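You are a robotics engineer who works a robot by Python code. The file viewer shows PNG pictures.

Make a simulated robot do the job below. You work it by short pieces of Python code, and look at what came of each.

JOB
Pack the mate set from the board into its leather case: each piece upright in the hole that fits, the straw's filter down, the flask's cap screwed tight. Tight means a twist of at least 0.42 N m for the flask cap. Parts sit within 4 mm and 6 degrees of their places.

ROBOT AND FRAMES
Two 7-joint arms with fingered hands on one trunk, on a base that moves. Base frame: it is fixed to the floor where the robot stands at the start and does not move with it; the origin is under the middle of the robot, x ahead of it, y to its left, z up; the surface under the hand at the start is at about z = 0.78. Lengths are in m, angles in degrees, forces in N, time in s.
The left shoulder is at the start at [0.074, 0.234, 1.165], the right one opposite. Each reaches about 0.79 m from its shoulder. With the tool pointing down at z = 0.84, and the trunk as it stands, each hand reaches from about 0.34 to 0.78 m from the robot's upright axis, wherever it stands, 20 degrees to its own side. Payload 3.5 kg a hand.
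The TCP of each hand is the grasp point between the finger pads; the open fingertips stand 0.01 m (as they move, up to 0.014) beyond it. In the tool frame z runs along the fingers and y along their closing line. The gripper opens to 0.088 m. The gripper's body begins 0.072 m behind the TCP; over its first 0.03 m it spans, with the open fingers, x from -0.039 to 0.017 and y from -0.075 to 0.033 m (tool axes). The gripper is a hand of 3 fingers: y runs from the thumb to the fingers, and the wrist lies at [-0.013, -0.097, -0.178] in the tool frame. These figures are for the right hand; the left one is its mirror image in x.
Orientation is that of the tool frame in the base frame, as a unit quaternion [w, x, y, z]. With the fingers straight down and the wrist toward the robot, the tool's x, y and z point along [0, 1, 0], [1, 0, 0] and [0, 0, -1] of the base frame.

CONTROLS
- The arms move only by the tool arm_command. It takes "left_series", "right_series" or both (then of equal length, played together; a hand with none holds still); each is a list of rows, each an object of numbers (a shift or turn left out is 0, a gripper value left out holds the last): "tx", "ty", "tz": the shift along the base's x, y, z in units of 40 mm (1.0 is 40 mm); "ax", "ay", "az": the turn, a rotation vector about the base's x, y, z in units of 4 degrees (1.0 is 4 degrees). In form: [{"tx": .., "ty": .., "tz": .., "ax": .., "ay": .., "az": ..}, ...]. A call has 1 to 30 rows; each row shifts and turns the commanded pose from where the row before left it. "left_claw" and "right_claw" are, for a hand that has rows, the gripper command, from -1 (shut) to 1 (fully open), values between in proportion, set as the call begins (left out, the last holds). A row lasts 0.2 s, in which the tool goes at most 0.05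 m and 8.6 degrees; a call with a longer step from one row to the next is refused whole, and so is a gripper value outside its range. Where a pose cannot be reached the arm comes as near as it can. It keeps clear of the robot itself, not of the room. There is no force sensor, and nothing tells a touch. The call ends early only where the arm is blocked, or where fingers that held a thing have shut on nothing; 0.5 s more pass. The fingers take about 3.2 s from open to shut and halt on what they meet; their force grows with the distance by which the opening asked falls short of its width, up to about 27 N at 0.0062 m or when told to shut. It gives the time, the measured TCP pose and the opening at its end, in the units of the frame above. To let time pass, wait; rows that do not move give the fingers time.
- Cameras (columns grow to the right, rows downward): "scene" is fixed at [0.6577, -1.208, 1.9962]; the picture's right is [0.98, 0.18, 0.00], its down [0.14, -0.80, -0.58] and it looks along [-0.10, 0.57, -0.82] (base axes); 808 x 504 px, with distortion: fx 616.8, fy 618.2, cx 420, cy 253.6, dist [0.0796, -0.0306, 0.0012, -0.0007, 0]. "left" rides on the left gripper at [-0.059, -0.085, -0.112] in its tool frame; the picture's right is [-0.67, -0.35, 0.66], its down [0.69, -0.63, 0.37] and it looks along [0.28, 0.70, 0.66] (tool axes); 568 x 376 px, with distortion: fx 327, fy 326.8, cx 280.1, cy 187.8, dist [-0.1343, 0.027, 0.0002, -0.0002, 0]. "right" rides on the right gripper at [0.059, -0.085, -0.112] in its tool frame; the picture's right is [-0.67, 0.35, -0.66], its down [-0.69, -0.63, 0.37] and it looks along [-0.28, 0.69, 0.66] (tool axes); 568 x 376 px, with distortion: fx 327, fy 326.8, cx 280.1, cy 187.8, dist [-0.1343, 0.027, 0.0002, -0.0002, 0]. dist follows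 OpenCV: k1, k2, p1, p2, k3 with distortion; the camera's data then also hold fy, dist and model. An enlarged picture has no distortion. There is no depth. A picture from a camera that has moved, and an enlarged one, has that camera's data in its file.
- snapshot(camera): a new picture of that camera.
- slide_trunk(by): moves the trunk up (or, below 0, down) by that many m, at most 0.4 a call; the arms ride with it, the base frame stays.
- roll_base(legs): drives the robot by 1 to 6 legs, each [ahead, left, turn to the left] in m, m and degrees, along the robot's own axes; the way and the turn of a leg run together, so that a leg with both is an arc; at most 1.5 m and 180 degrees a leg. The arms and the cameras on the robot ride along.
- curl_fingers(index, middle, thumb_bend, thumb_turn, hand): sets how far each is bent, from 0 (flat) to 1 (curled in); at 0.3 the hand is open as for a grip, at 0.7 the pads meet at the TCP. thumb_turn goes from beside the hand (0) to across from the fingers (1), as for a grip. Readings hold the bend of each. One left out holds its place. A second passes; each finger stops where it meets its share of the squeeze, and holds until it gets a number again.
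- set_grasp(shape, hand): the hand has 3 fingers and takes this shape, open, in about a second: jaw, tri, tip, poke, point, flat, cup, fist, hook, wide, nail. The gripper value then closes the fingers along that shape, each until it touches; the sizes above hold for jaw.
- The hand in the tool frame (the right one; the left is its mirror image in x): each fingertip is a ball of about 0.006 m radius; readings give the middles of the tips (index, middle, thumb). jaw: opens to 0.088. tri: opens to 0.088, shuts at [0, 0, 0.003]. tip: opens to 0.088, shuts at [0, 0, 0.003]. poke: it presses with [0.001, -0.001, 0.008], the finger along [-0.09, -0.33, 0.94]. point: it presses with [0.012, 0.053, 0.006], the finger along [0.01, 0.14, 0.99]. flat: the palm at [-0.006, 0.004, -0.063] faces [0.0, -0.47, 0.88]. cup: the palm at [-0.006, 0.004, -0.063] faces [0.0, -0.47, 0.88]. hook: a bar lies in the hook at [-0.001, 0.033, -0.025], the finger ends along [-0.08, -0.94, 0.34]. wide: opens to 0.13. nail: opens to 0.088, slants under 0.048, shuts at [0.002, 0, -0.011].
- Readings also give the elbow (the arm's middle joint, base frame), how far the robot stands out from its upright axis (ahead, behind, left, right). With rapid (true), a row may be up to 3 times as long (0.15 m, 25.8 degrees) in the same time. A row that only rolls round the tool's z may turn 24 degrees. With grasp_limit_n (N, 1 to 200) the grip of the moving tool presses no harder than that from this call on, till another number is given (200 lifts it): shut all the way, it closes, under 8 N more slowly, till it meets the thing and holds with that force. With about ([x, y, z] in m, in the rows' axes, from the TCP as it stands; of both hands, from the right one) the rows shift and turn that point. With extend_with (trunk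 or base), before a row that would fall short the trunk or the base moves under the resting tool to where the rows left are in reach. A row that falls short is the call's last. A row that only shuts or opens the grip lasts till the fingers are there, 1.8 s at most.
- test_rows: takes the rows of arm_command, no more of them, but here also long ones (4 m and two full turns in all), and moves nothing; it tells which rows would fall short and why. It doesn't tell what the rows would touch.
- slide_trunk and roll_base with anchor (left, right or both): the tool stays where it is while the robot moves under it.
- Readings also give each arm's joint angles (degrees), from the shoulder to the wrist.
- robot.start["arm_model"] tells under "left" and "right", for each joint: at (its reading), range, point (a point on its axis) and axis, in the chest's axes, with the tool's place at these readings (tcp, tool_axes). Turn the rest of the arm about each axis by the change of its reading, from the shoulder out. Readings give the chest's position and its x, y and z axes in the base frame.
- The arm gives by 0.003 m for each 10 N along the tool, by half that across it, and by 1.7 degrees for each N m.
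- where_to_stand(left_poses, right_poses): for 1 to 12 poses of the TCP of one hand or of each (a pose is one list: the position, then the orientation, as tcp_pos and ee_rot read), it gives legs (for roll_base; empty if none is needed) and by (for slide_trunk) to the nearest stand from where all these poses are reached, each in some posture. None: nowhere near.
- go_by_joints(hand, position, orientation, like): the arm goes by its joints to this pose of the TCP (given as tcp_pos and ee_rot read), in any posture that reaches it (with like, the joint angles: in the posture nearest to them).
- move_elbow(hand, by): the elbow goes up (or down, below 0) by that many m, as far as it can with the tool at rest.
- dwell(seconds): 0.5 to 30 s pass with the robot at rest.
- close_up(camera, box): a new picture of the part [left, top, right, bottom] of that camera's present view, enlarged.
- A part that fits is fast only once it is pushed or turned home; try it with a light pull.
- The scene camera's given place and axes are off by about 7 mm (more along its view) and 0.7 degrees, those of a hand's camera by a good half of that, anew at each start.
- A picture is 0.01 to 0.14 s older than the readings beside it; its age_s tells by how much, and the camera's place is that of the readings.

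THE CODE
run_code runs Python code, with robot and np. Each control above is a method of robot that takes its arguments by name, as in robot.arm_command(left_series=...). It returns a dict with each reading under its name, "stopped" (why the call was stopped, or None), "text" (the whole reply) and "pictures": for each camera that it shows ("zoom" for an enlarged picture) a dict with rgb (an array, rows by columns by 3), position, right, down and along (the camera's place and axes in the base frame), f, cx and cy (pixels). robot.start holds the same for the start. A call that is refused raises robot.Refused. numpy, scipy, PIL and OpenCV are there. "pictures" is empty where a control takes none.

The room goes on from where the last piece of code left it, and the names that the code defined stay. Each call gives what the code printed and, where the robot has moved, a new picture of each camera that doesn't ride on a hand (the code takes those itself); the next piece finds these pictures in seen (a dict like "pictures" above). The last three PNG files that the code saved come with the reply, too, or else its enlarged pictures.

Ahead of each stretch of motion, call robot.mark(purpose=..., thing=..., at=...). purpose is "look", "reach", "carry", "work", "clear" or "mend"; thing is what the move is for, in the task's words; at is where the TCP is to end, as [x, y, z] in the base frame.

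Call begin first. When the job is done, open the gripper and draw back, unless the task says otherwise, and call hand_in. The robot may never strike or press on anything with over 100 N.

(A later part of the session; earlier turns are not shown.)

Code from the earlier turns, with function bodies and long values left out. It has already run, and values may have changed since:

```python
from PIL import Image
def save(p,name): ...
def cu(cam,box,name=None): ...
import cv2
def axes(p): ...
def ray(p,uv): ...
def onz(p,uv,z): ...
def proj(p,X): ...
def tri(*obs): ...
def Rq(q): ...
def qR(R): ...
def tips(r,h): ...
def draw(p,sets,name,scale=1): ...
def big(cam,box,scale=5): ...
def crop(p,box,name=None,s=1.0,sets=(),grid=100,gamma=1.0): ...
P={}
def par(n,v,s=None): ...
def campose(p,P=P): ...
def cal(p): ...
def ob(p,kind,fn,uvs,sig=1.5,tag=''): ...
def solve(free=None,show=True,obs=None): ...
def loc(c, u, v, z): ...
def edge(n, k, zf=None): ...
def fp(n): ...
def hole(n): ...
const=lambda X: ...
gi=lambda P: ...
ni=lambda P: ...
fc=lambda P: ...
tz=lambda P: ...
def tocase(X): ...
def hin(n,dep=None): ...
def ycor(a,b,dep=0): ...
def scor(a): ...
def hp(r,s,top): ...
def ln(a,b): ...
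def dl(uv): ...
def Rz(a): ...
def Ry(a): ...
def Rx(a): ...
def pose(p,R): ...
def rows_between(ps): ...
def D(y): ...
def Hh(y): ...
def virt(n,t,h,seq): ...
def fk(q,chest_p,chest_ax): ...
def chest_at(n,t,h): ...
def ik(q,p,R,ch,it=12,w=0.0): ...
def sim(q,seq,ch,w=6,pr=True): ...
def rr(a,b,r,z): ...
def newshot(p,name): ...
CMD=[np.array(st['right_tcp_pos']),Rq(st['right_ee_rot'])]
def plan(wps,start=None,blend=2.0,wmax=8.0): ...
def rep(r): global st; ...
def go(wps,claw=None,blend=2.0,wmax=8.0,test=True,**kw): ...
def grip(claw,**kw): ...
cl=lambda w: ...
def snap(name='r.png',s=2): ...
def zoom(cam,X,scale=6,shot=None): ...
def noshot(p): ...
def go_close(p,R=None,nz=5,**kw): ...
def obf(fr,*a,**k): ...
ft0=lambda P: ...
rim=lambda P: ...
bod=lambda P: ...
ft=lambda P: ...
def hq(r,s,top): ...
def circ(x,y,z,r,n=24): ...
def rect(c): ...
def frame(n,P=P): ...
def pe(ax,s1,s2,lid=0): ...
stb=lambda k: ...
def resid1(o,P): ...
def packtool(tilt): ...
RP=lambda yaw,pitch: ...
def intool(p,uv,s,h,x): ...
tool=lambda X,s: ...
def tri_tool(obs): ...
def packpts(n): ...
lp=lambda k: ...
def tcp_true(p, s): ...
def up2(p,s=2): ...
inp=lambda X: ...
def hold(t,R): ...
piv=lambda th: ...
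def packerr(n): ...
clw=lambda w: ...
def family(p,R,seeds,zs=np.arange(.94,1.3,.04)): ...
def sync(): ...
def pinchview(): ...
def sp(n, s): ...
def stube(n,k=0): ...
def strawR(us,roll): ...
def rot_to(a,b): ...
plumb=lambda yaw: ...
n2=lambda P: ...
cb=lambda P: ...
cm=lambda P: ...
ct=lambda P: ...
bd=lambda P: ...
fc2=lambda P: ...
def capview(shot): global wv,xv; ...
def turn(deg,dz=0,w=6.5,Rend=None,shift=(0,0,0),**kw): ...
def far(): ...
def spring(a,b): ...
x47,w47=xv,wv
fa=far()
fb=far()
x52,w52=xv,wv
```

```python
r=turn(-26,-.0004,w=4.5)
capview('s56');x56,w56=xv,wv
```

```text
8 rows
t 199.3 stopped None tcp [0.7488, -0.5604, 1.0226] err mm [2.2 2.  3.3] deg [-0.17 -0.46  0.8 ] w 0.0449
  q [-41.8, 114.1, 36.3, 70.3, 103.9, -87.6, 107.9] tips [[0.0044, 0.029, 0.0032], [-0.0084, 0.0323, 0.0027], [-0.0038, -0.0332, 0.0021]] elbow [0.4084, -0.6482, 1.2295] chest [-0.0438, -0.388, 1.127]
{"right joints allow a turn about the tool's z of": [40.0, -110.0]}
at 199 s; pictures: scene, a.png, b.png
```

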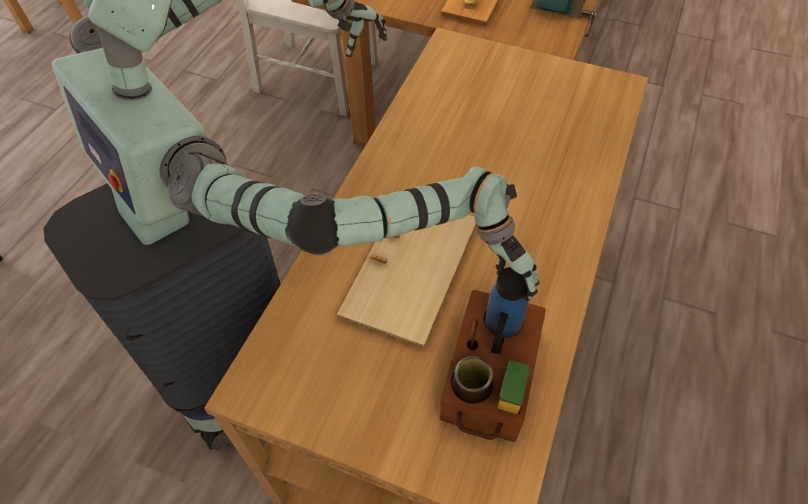

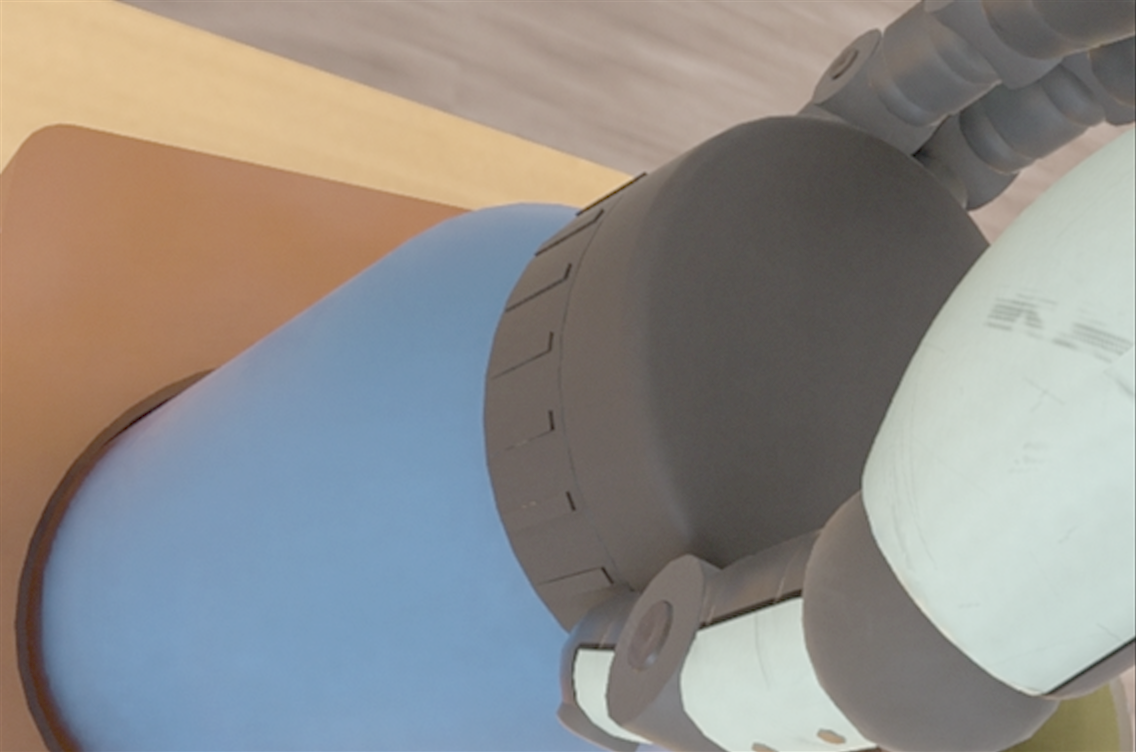

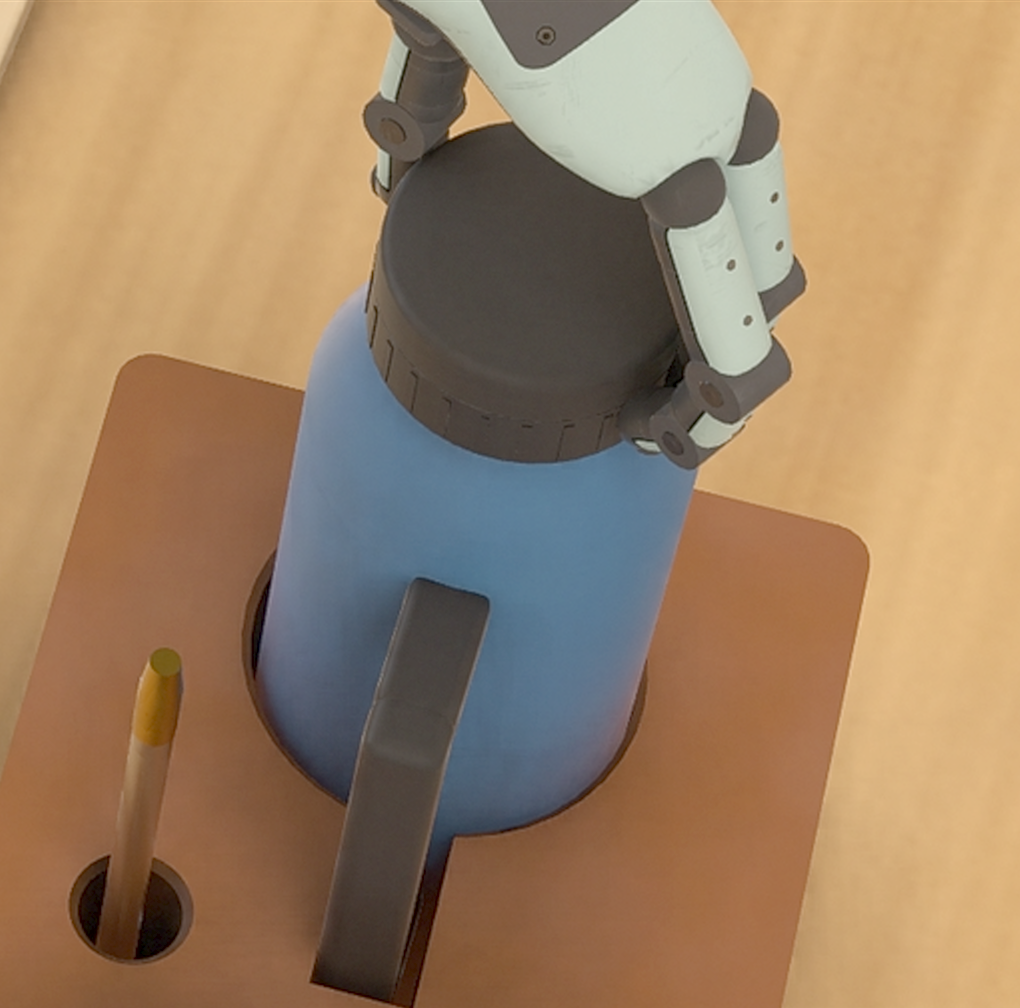

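```python
f56=far()
r=turn(-7,-.0003,w=2)
capview('s57');x57,w57=xv,wv;f57=far()
```

```text
5 rows
t 200.6 stopped None tcp [0.7491, -0.5607, 1.0223] err mm [2.4 2.  3.3] deg [-0.45 -0.42  0.92] w 0.0434
  q [-44.1, 118.4, 34.1, 66.9, 108.9, -89.4, 114.0] tips [[0.0046, 0.0281, 0.0032], [-0.009, 0.0318, 0.0027], [-0.001, -0.0319, 0.003]] elbow [0.4126, -0.6277, 1.2374] chest [-0.0441, -0.3881, 1.127]
{"right joints allow a turn about the tool's z of": [30.0, -120.0]}
at 201 s; pictures: scene, a.png, b.png
```

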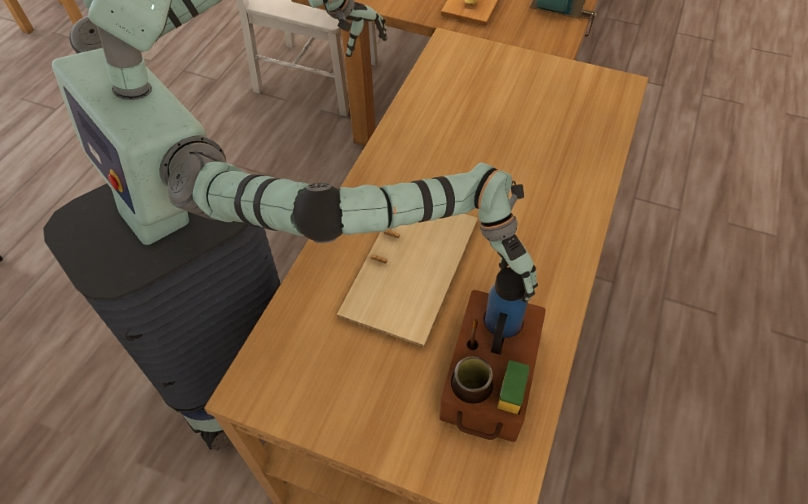

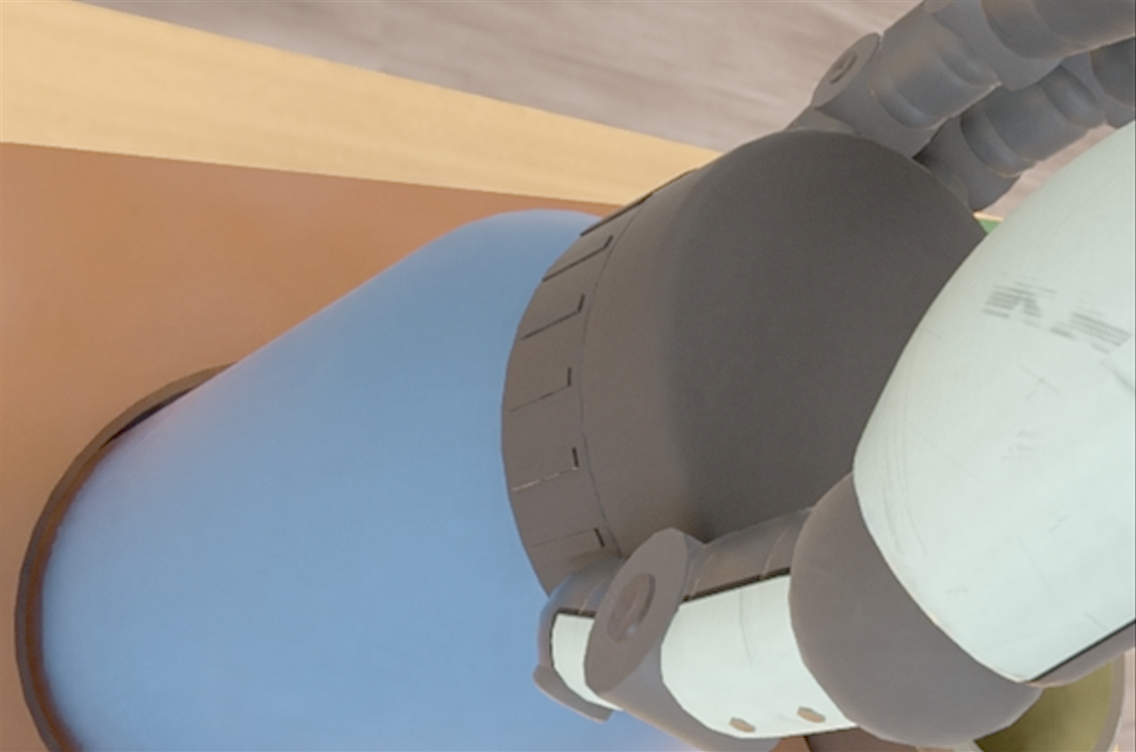

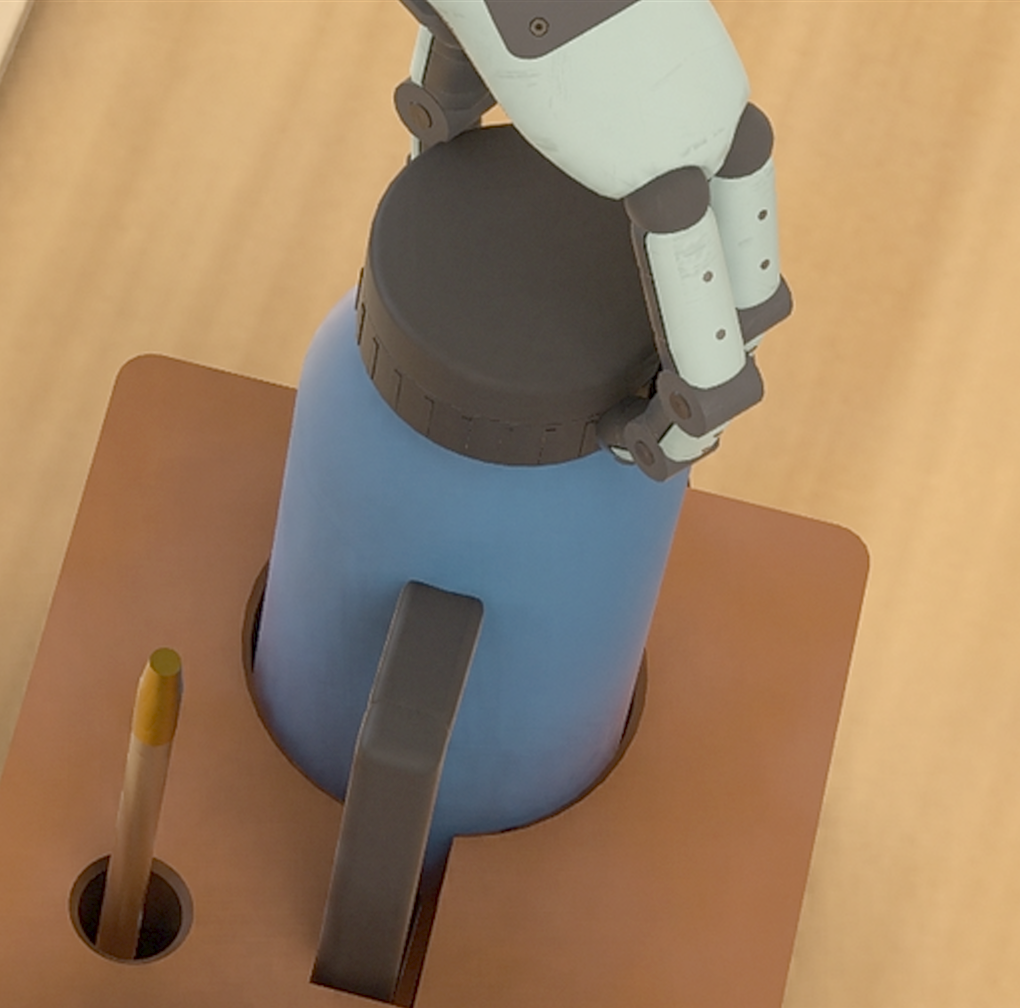

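```python
r=turn(-5,0,w=2)
capview('s58');x58,w58=xv,wv;f58=far()
crop(f58,[0,0,568,376],'c.png',1);
```

```text
4 rows
t 201.5 stopped None tcp [0.7492, -0.5608, 1.0223] err mm [2.4 2.1 3.3] deg [-0.51 -0.65  1.28] w 0.0435
  q [-45.4, 120.8, 32.8, 64.8, 112.1, -90.8, 118.0] tips [[0.0046, 0.0281, 0.0032], [-0.0082, 0.0322, 0.0028], [-0.001, -0.0319, 0.003]] elbow [0.419, -0.6172, 1.241] chest [-0.0438, -0.3879, 1.127]
{"right joints allow a turn about the tool's z of": [20.0, -120.0]}
at 201 s; pictures: scene, a.png, b.png, c.png
```

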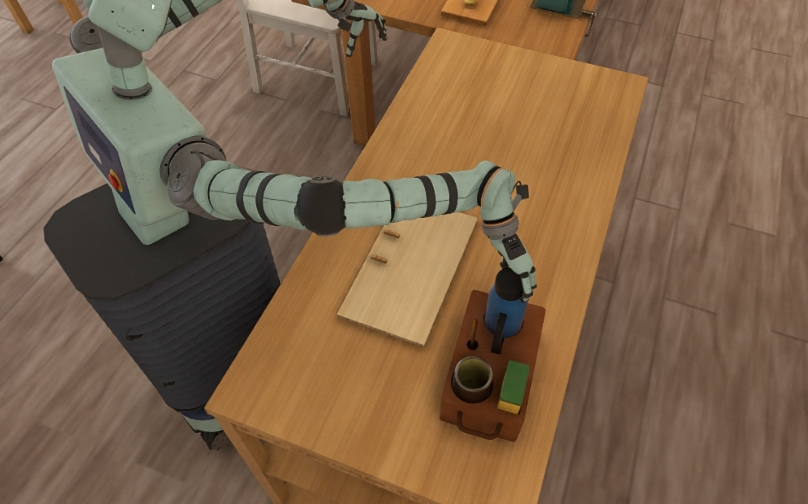

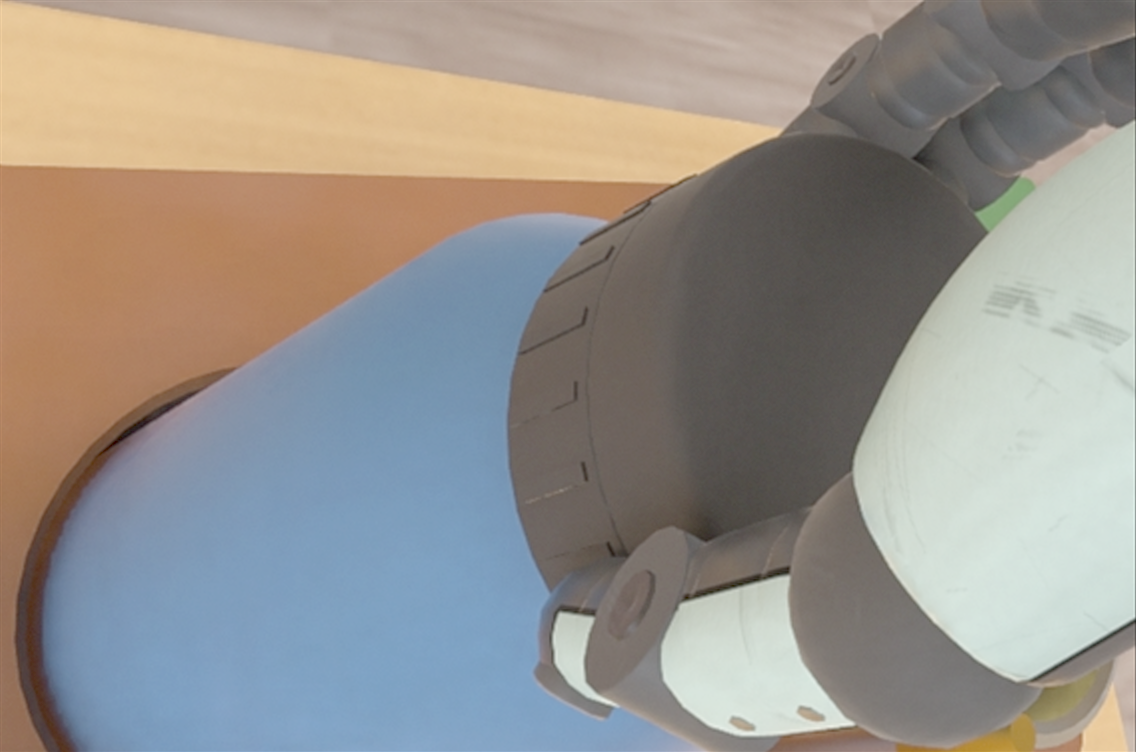

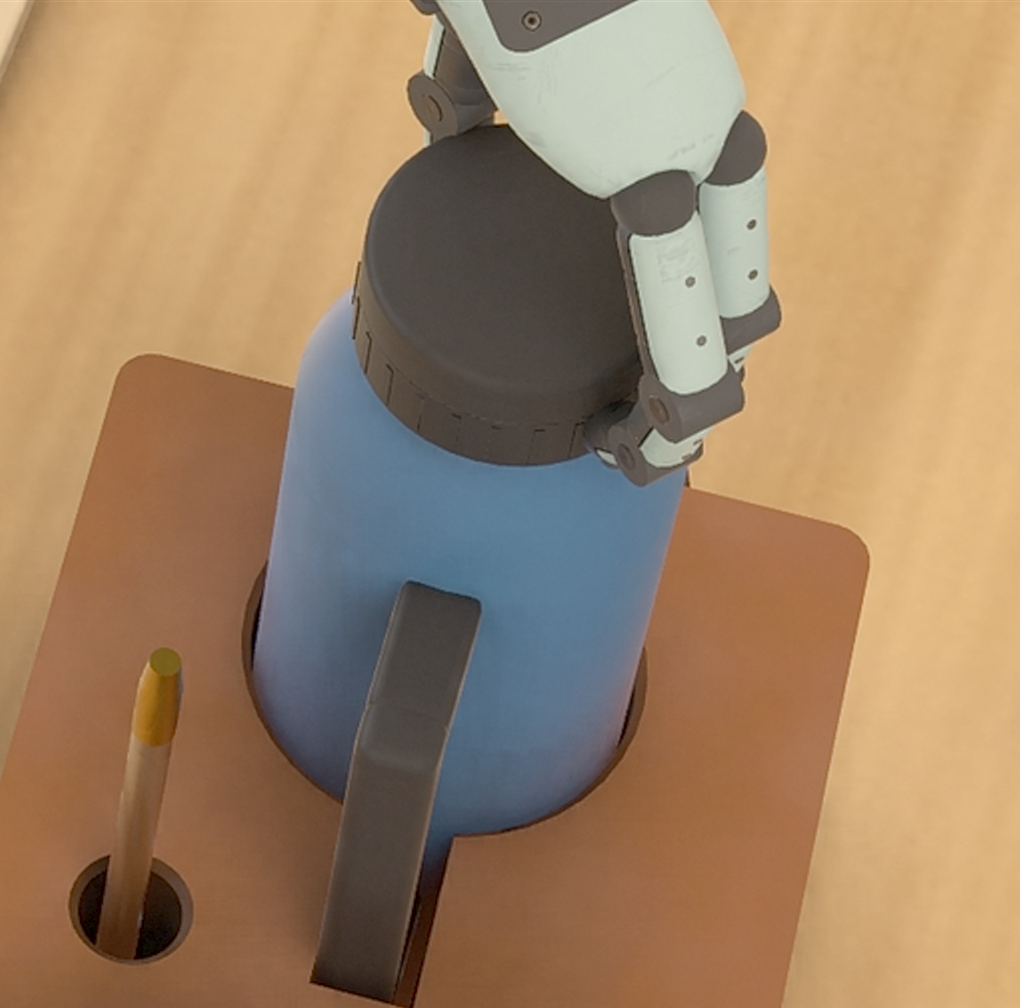

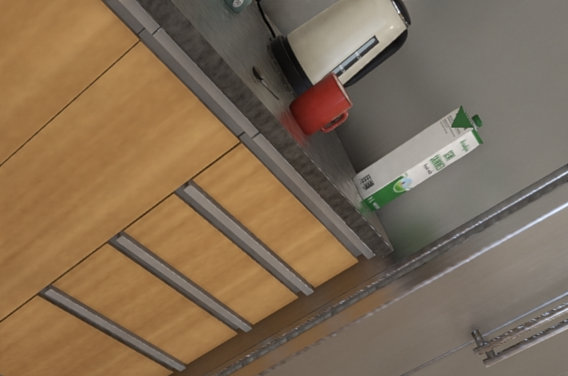

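```python
robot.mark(purpose='clear',thing='flask cap',at=CMD[0].tolist())
grip(1)
f59=far(); spring(f58,f59)
# full rotation fit
ga,gb=[cv2.GaussianBlur(cv2.cvtColor(np.asarray(p['rgb']).astype('uint8'),cv2.COLOR_RGB2GRAY),(0,0),1) for p in(f58,f59)]
p0=cv2.goodFeaturesToTrack(ga,150,.08,8);p1,ok,_=cv2.calcOpticalFlowPyrLK(ga,gb,p0,None,winSize=(31,31),maxLevel=4)
print(np.median((p1-p0)[:,0],0),f58['f'])
capview('s59');x59,w59=xv,wv
crop(f59,[0,0,568,376],'c.png',1);
```

```text
t 203.0 stopped None tcp [0.7483, -0.5631, 1.0198] err mm [ 1.5 -0.2  0.8] deg [-0.15  0.07 -0.02] w 0.0859
  q [-46.4, 121.7, 32.5, 63.6, 114.2, -91.1, 118.6] tips [[0.0049, 0.0502, 0.0023], [-0.0087, 0.0501, 0.0039], [-0.0002, -0.0507, 0.0007]] elbow [0.4184, -0.6123, 1.2416] chest [-0.0441, -0.3884, 1.127]
{"right joints allow a turn about the tool's z of": [20.0, -120.0]}
hand yaw change deg [-1.636 -1.605 -1.584] 121
[ -2.9892 -35.1615] 891.5
at 203 s; pictures: scene, a.png, b.png, c.png
```

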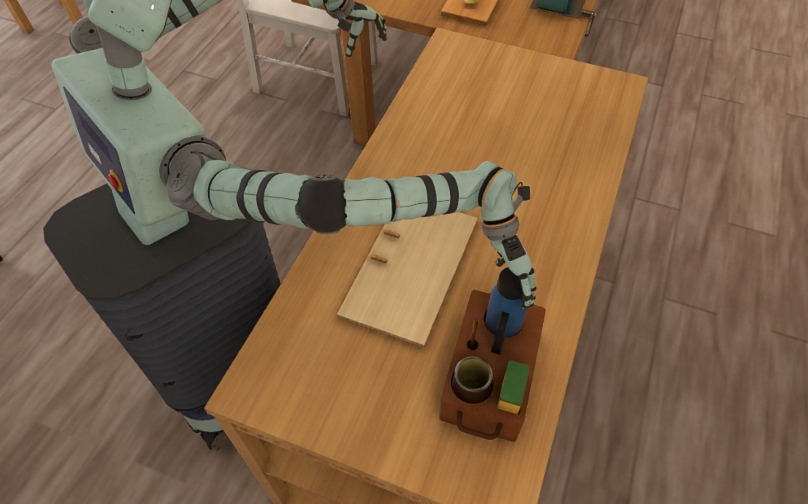

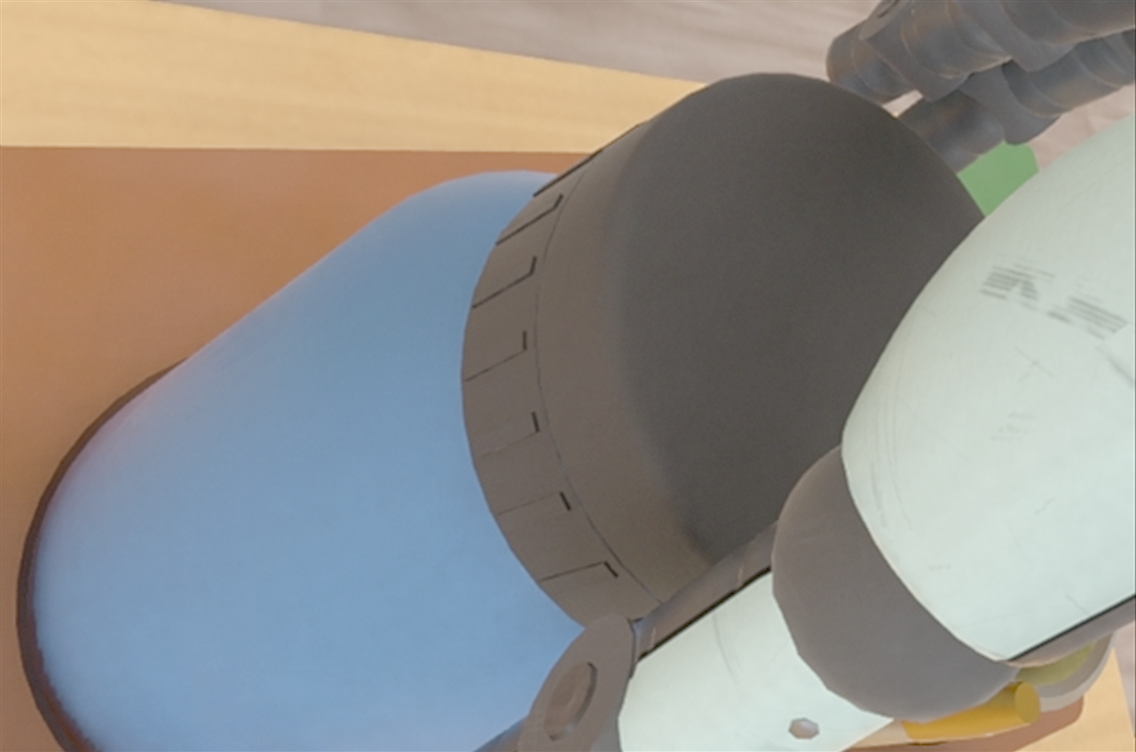

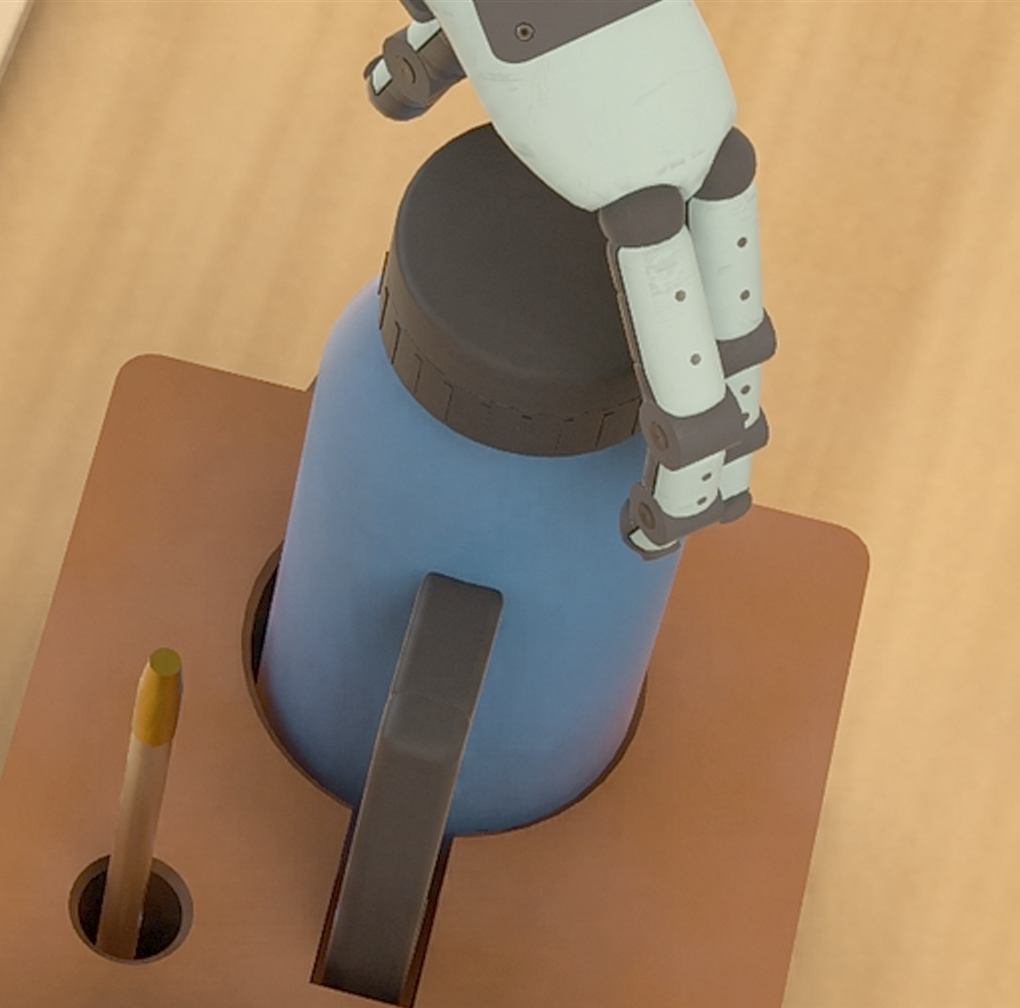

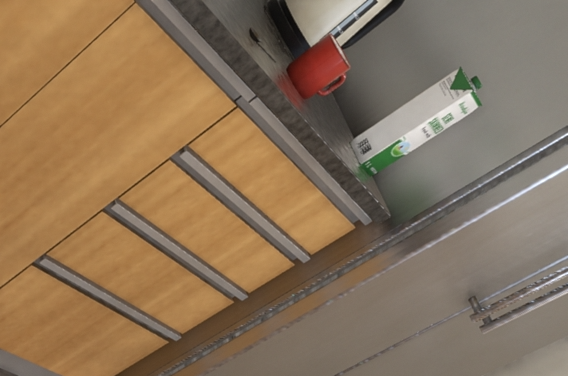

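```python
pe=np.array([0.60,-0.52,1.13])
robot.mark(purpose='clear',thing='flask cap',at=pe.tolist())
go([(CMD[0]+[0,0,.065],CMD[1],.02),(pe,D(-30),.03)],blend=2)
a=dict(cu('scene',[380,250,640,450]),cam='scene')
crop(a,[100,0,700,504],'a.png',2,gamma=.7)
v60=snap()
```

```text
11 rows
t 206.1 stopped None tcp [0.6012, -0.5204, 1.1309] err mm [ 1.2 -0.4  0.9] deg [-0.31  0.08 -0.41] w 0.0799
  q [-32.6, 96.4, 68.5, 106.1, 128.3, -149.5, 142.3] tips [[0.0049, 0.0502, 0.0023], [-0.0087, 0.0501, 0.0039], [0.0, -0.0508, 0.0009]] elbow [0.3805, -0.7132, 1.193] chest [-0.0443, -0.3903, 1.1299]
{"right joints allow a turn about the tool's z of": [20.0, -120.0]}
at 207 s; pictures: scene, a.png, r.png
```

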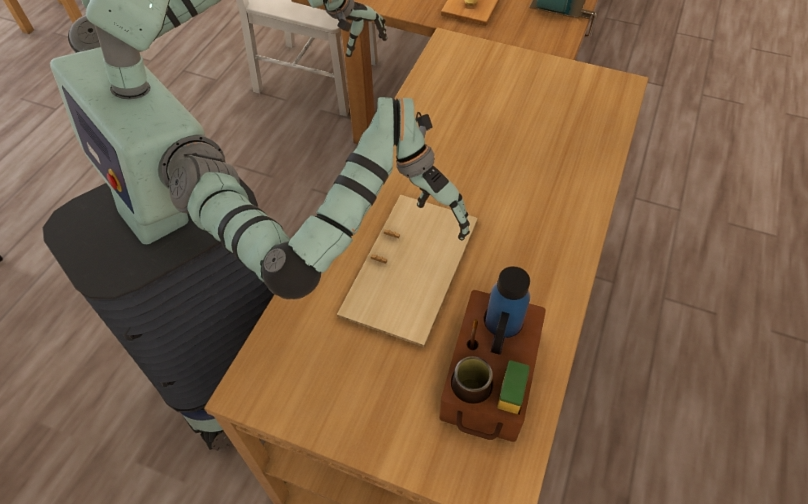

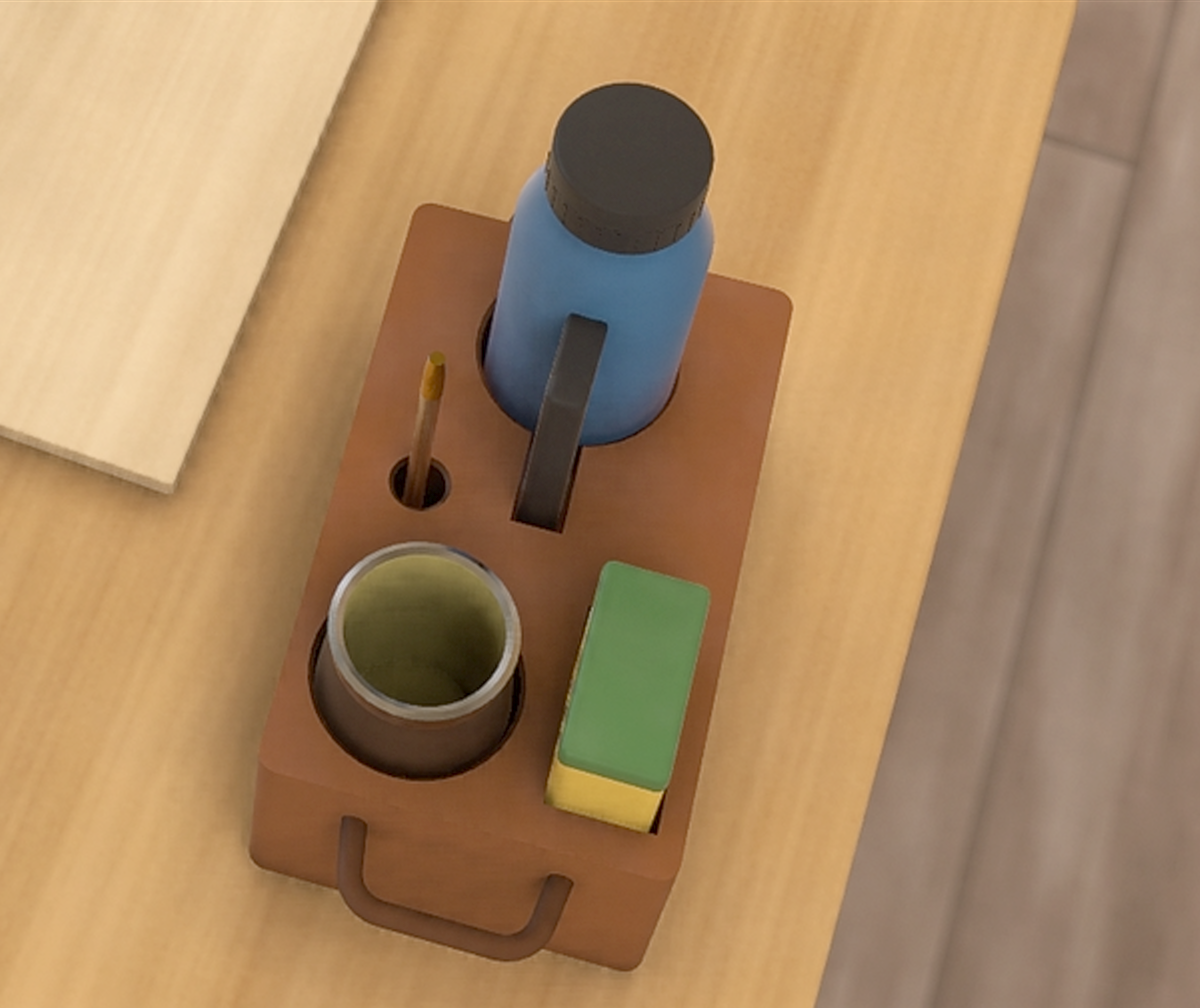

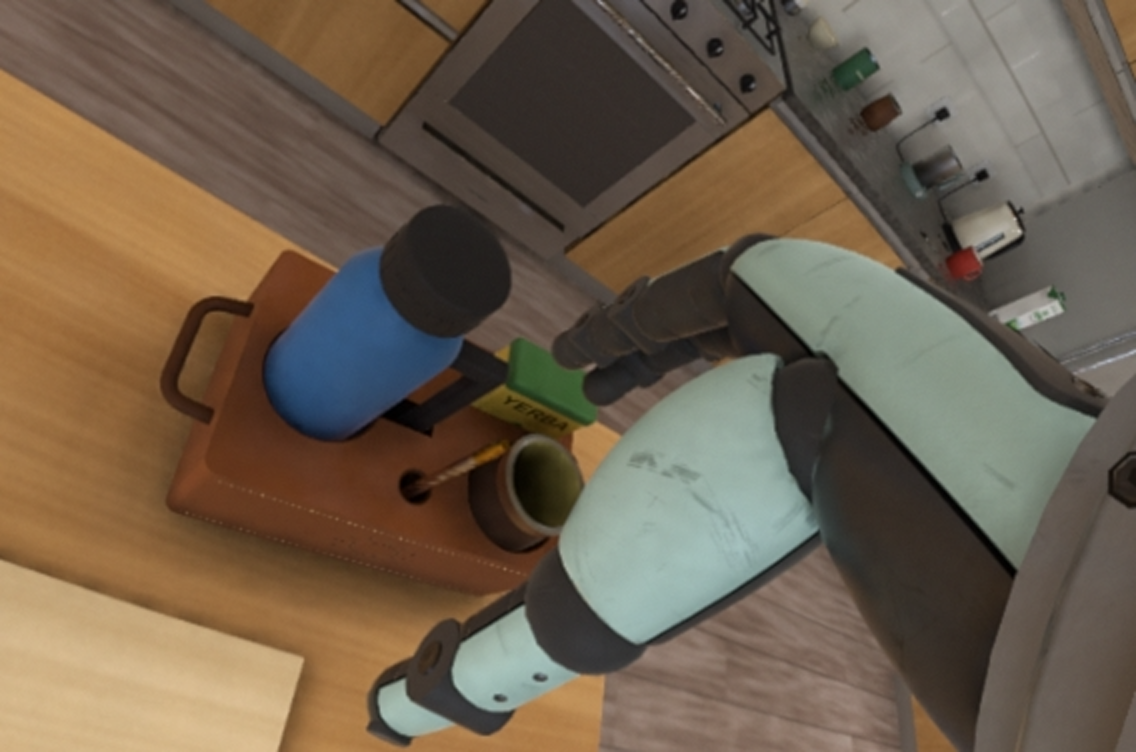

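```python
za=dict(cu('scene',[430,255,590,355]),cam='scene')
zb=newshot(dict(cu('right',[60,90,345,279]),cam='right'),'s61')
hF,hS,hG=P['hF'],P['hS'],P['hG'];zt=P['case'][5]
pts_=[circ(hF[0],hF[1],zt,hF[2]),circ(hF[0],hF[1],1.0305,.028),circ(hS[0],hS[1],zt,hS[2]),circ(hG[0],hG[1],zt,hG[2]),np.array([[hS[0],hS[1],z] for z in np.linspace(zt,.9785,12)]),circ(hG[0],hG[1],zt-P['dG'][0]+P['gourd'][2]-P['board'][5],.0352)]
def ov(p,name,s=2):
    im=cv2.resize((255*(np.asarray(p['rgb'])/255.)**.65).astype('uint8'),None,fx=s,fy=s,interpolation=cv2.INTER_CUBIC)
    for X in pts_:
        for u in proj(cal(p),np.asarray(X)): cv2.circle(im,(int(u[0]*s),int(u[1]*s)),1,(0,255,255),-1)
    Image.fromarray(im).save(name)
ov(za,'a.png');ov(zb,'b.png')
print(robot.snapshot(camera='scene').get('right_grip_width'))
```

```text
None
at 210 s; pictures: a.png, b.png
```

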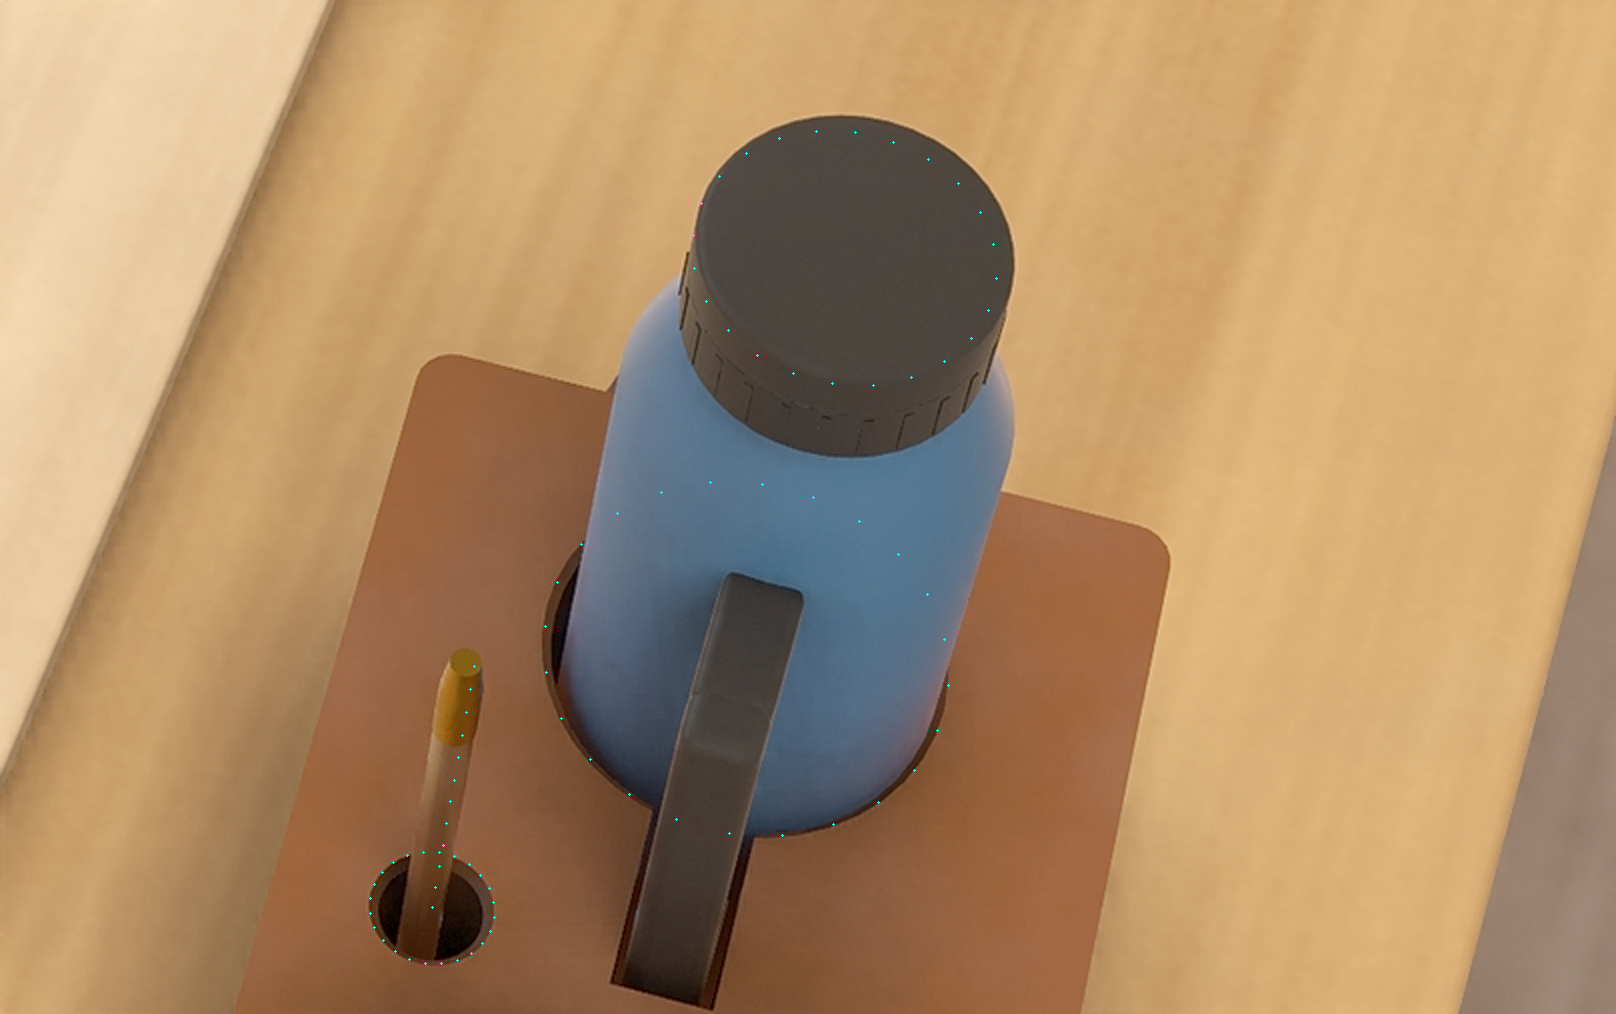

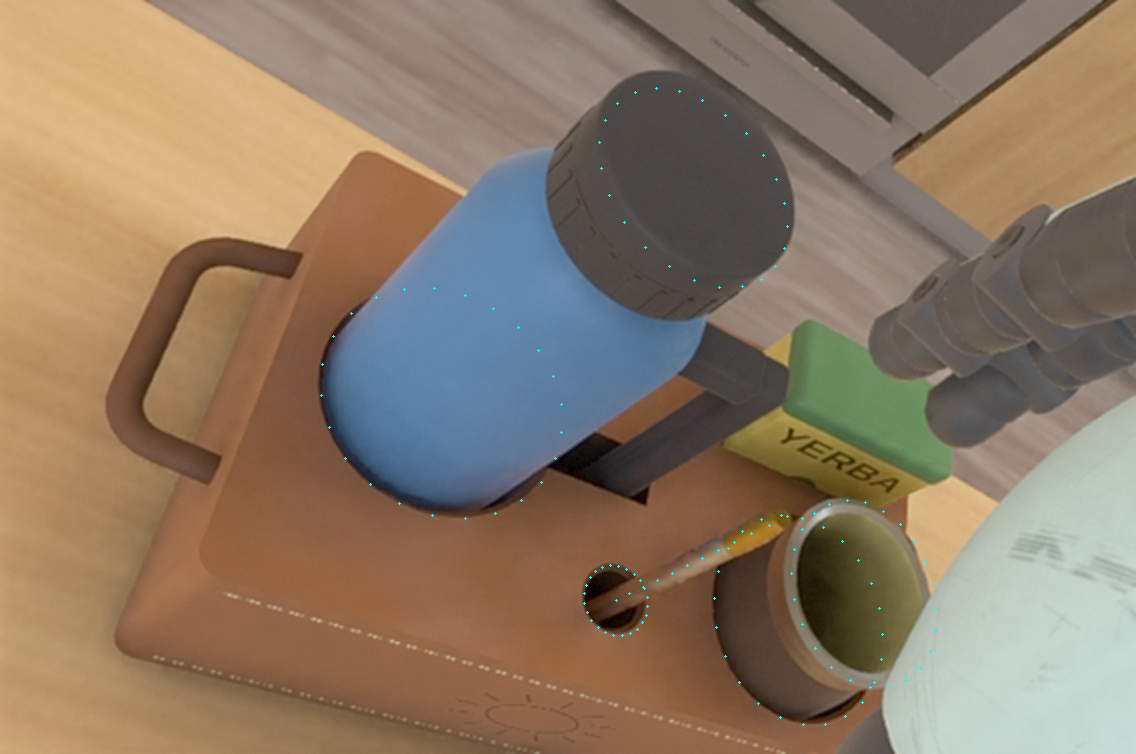

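Request:
hand_in()

```text
Handed in.
```

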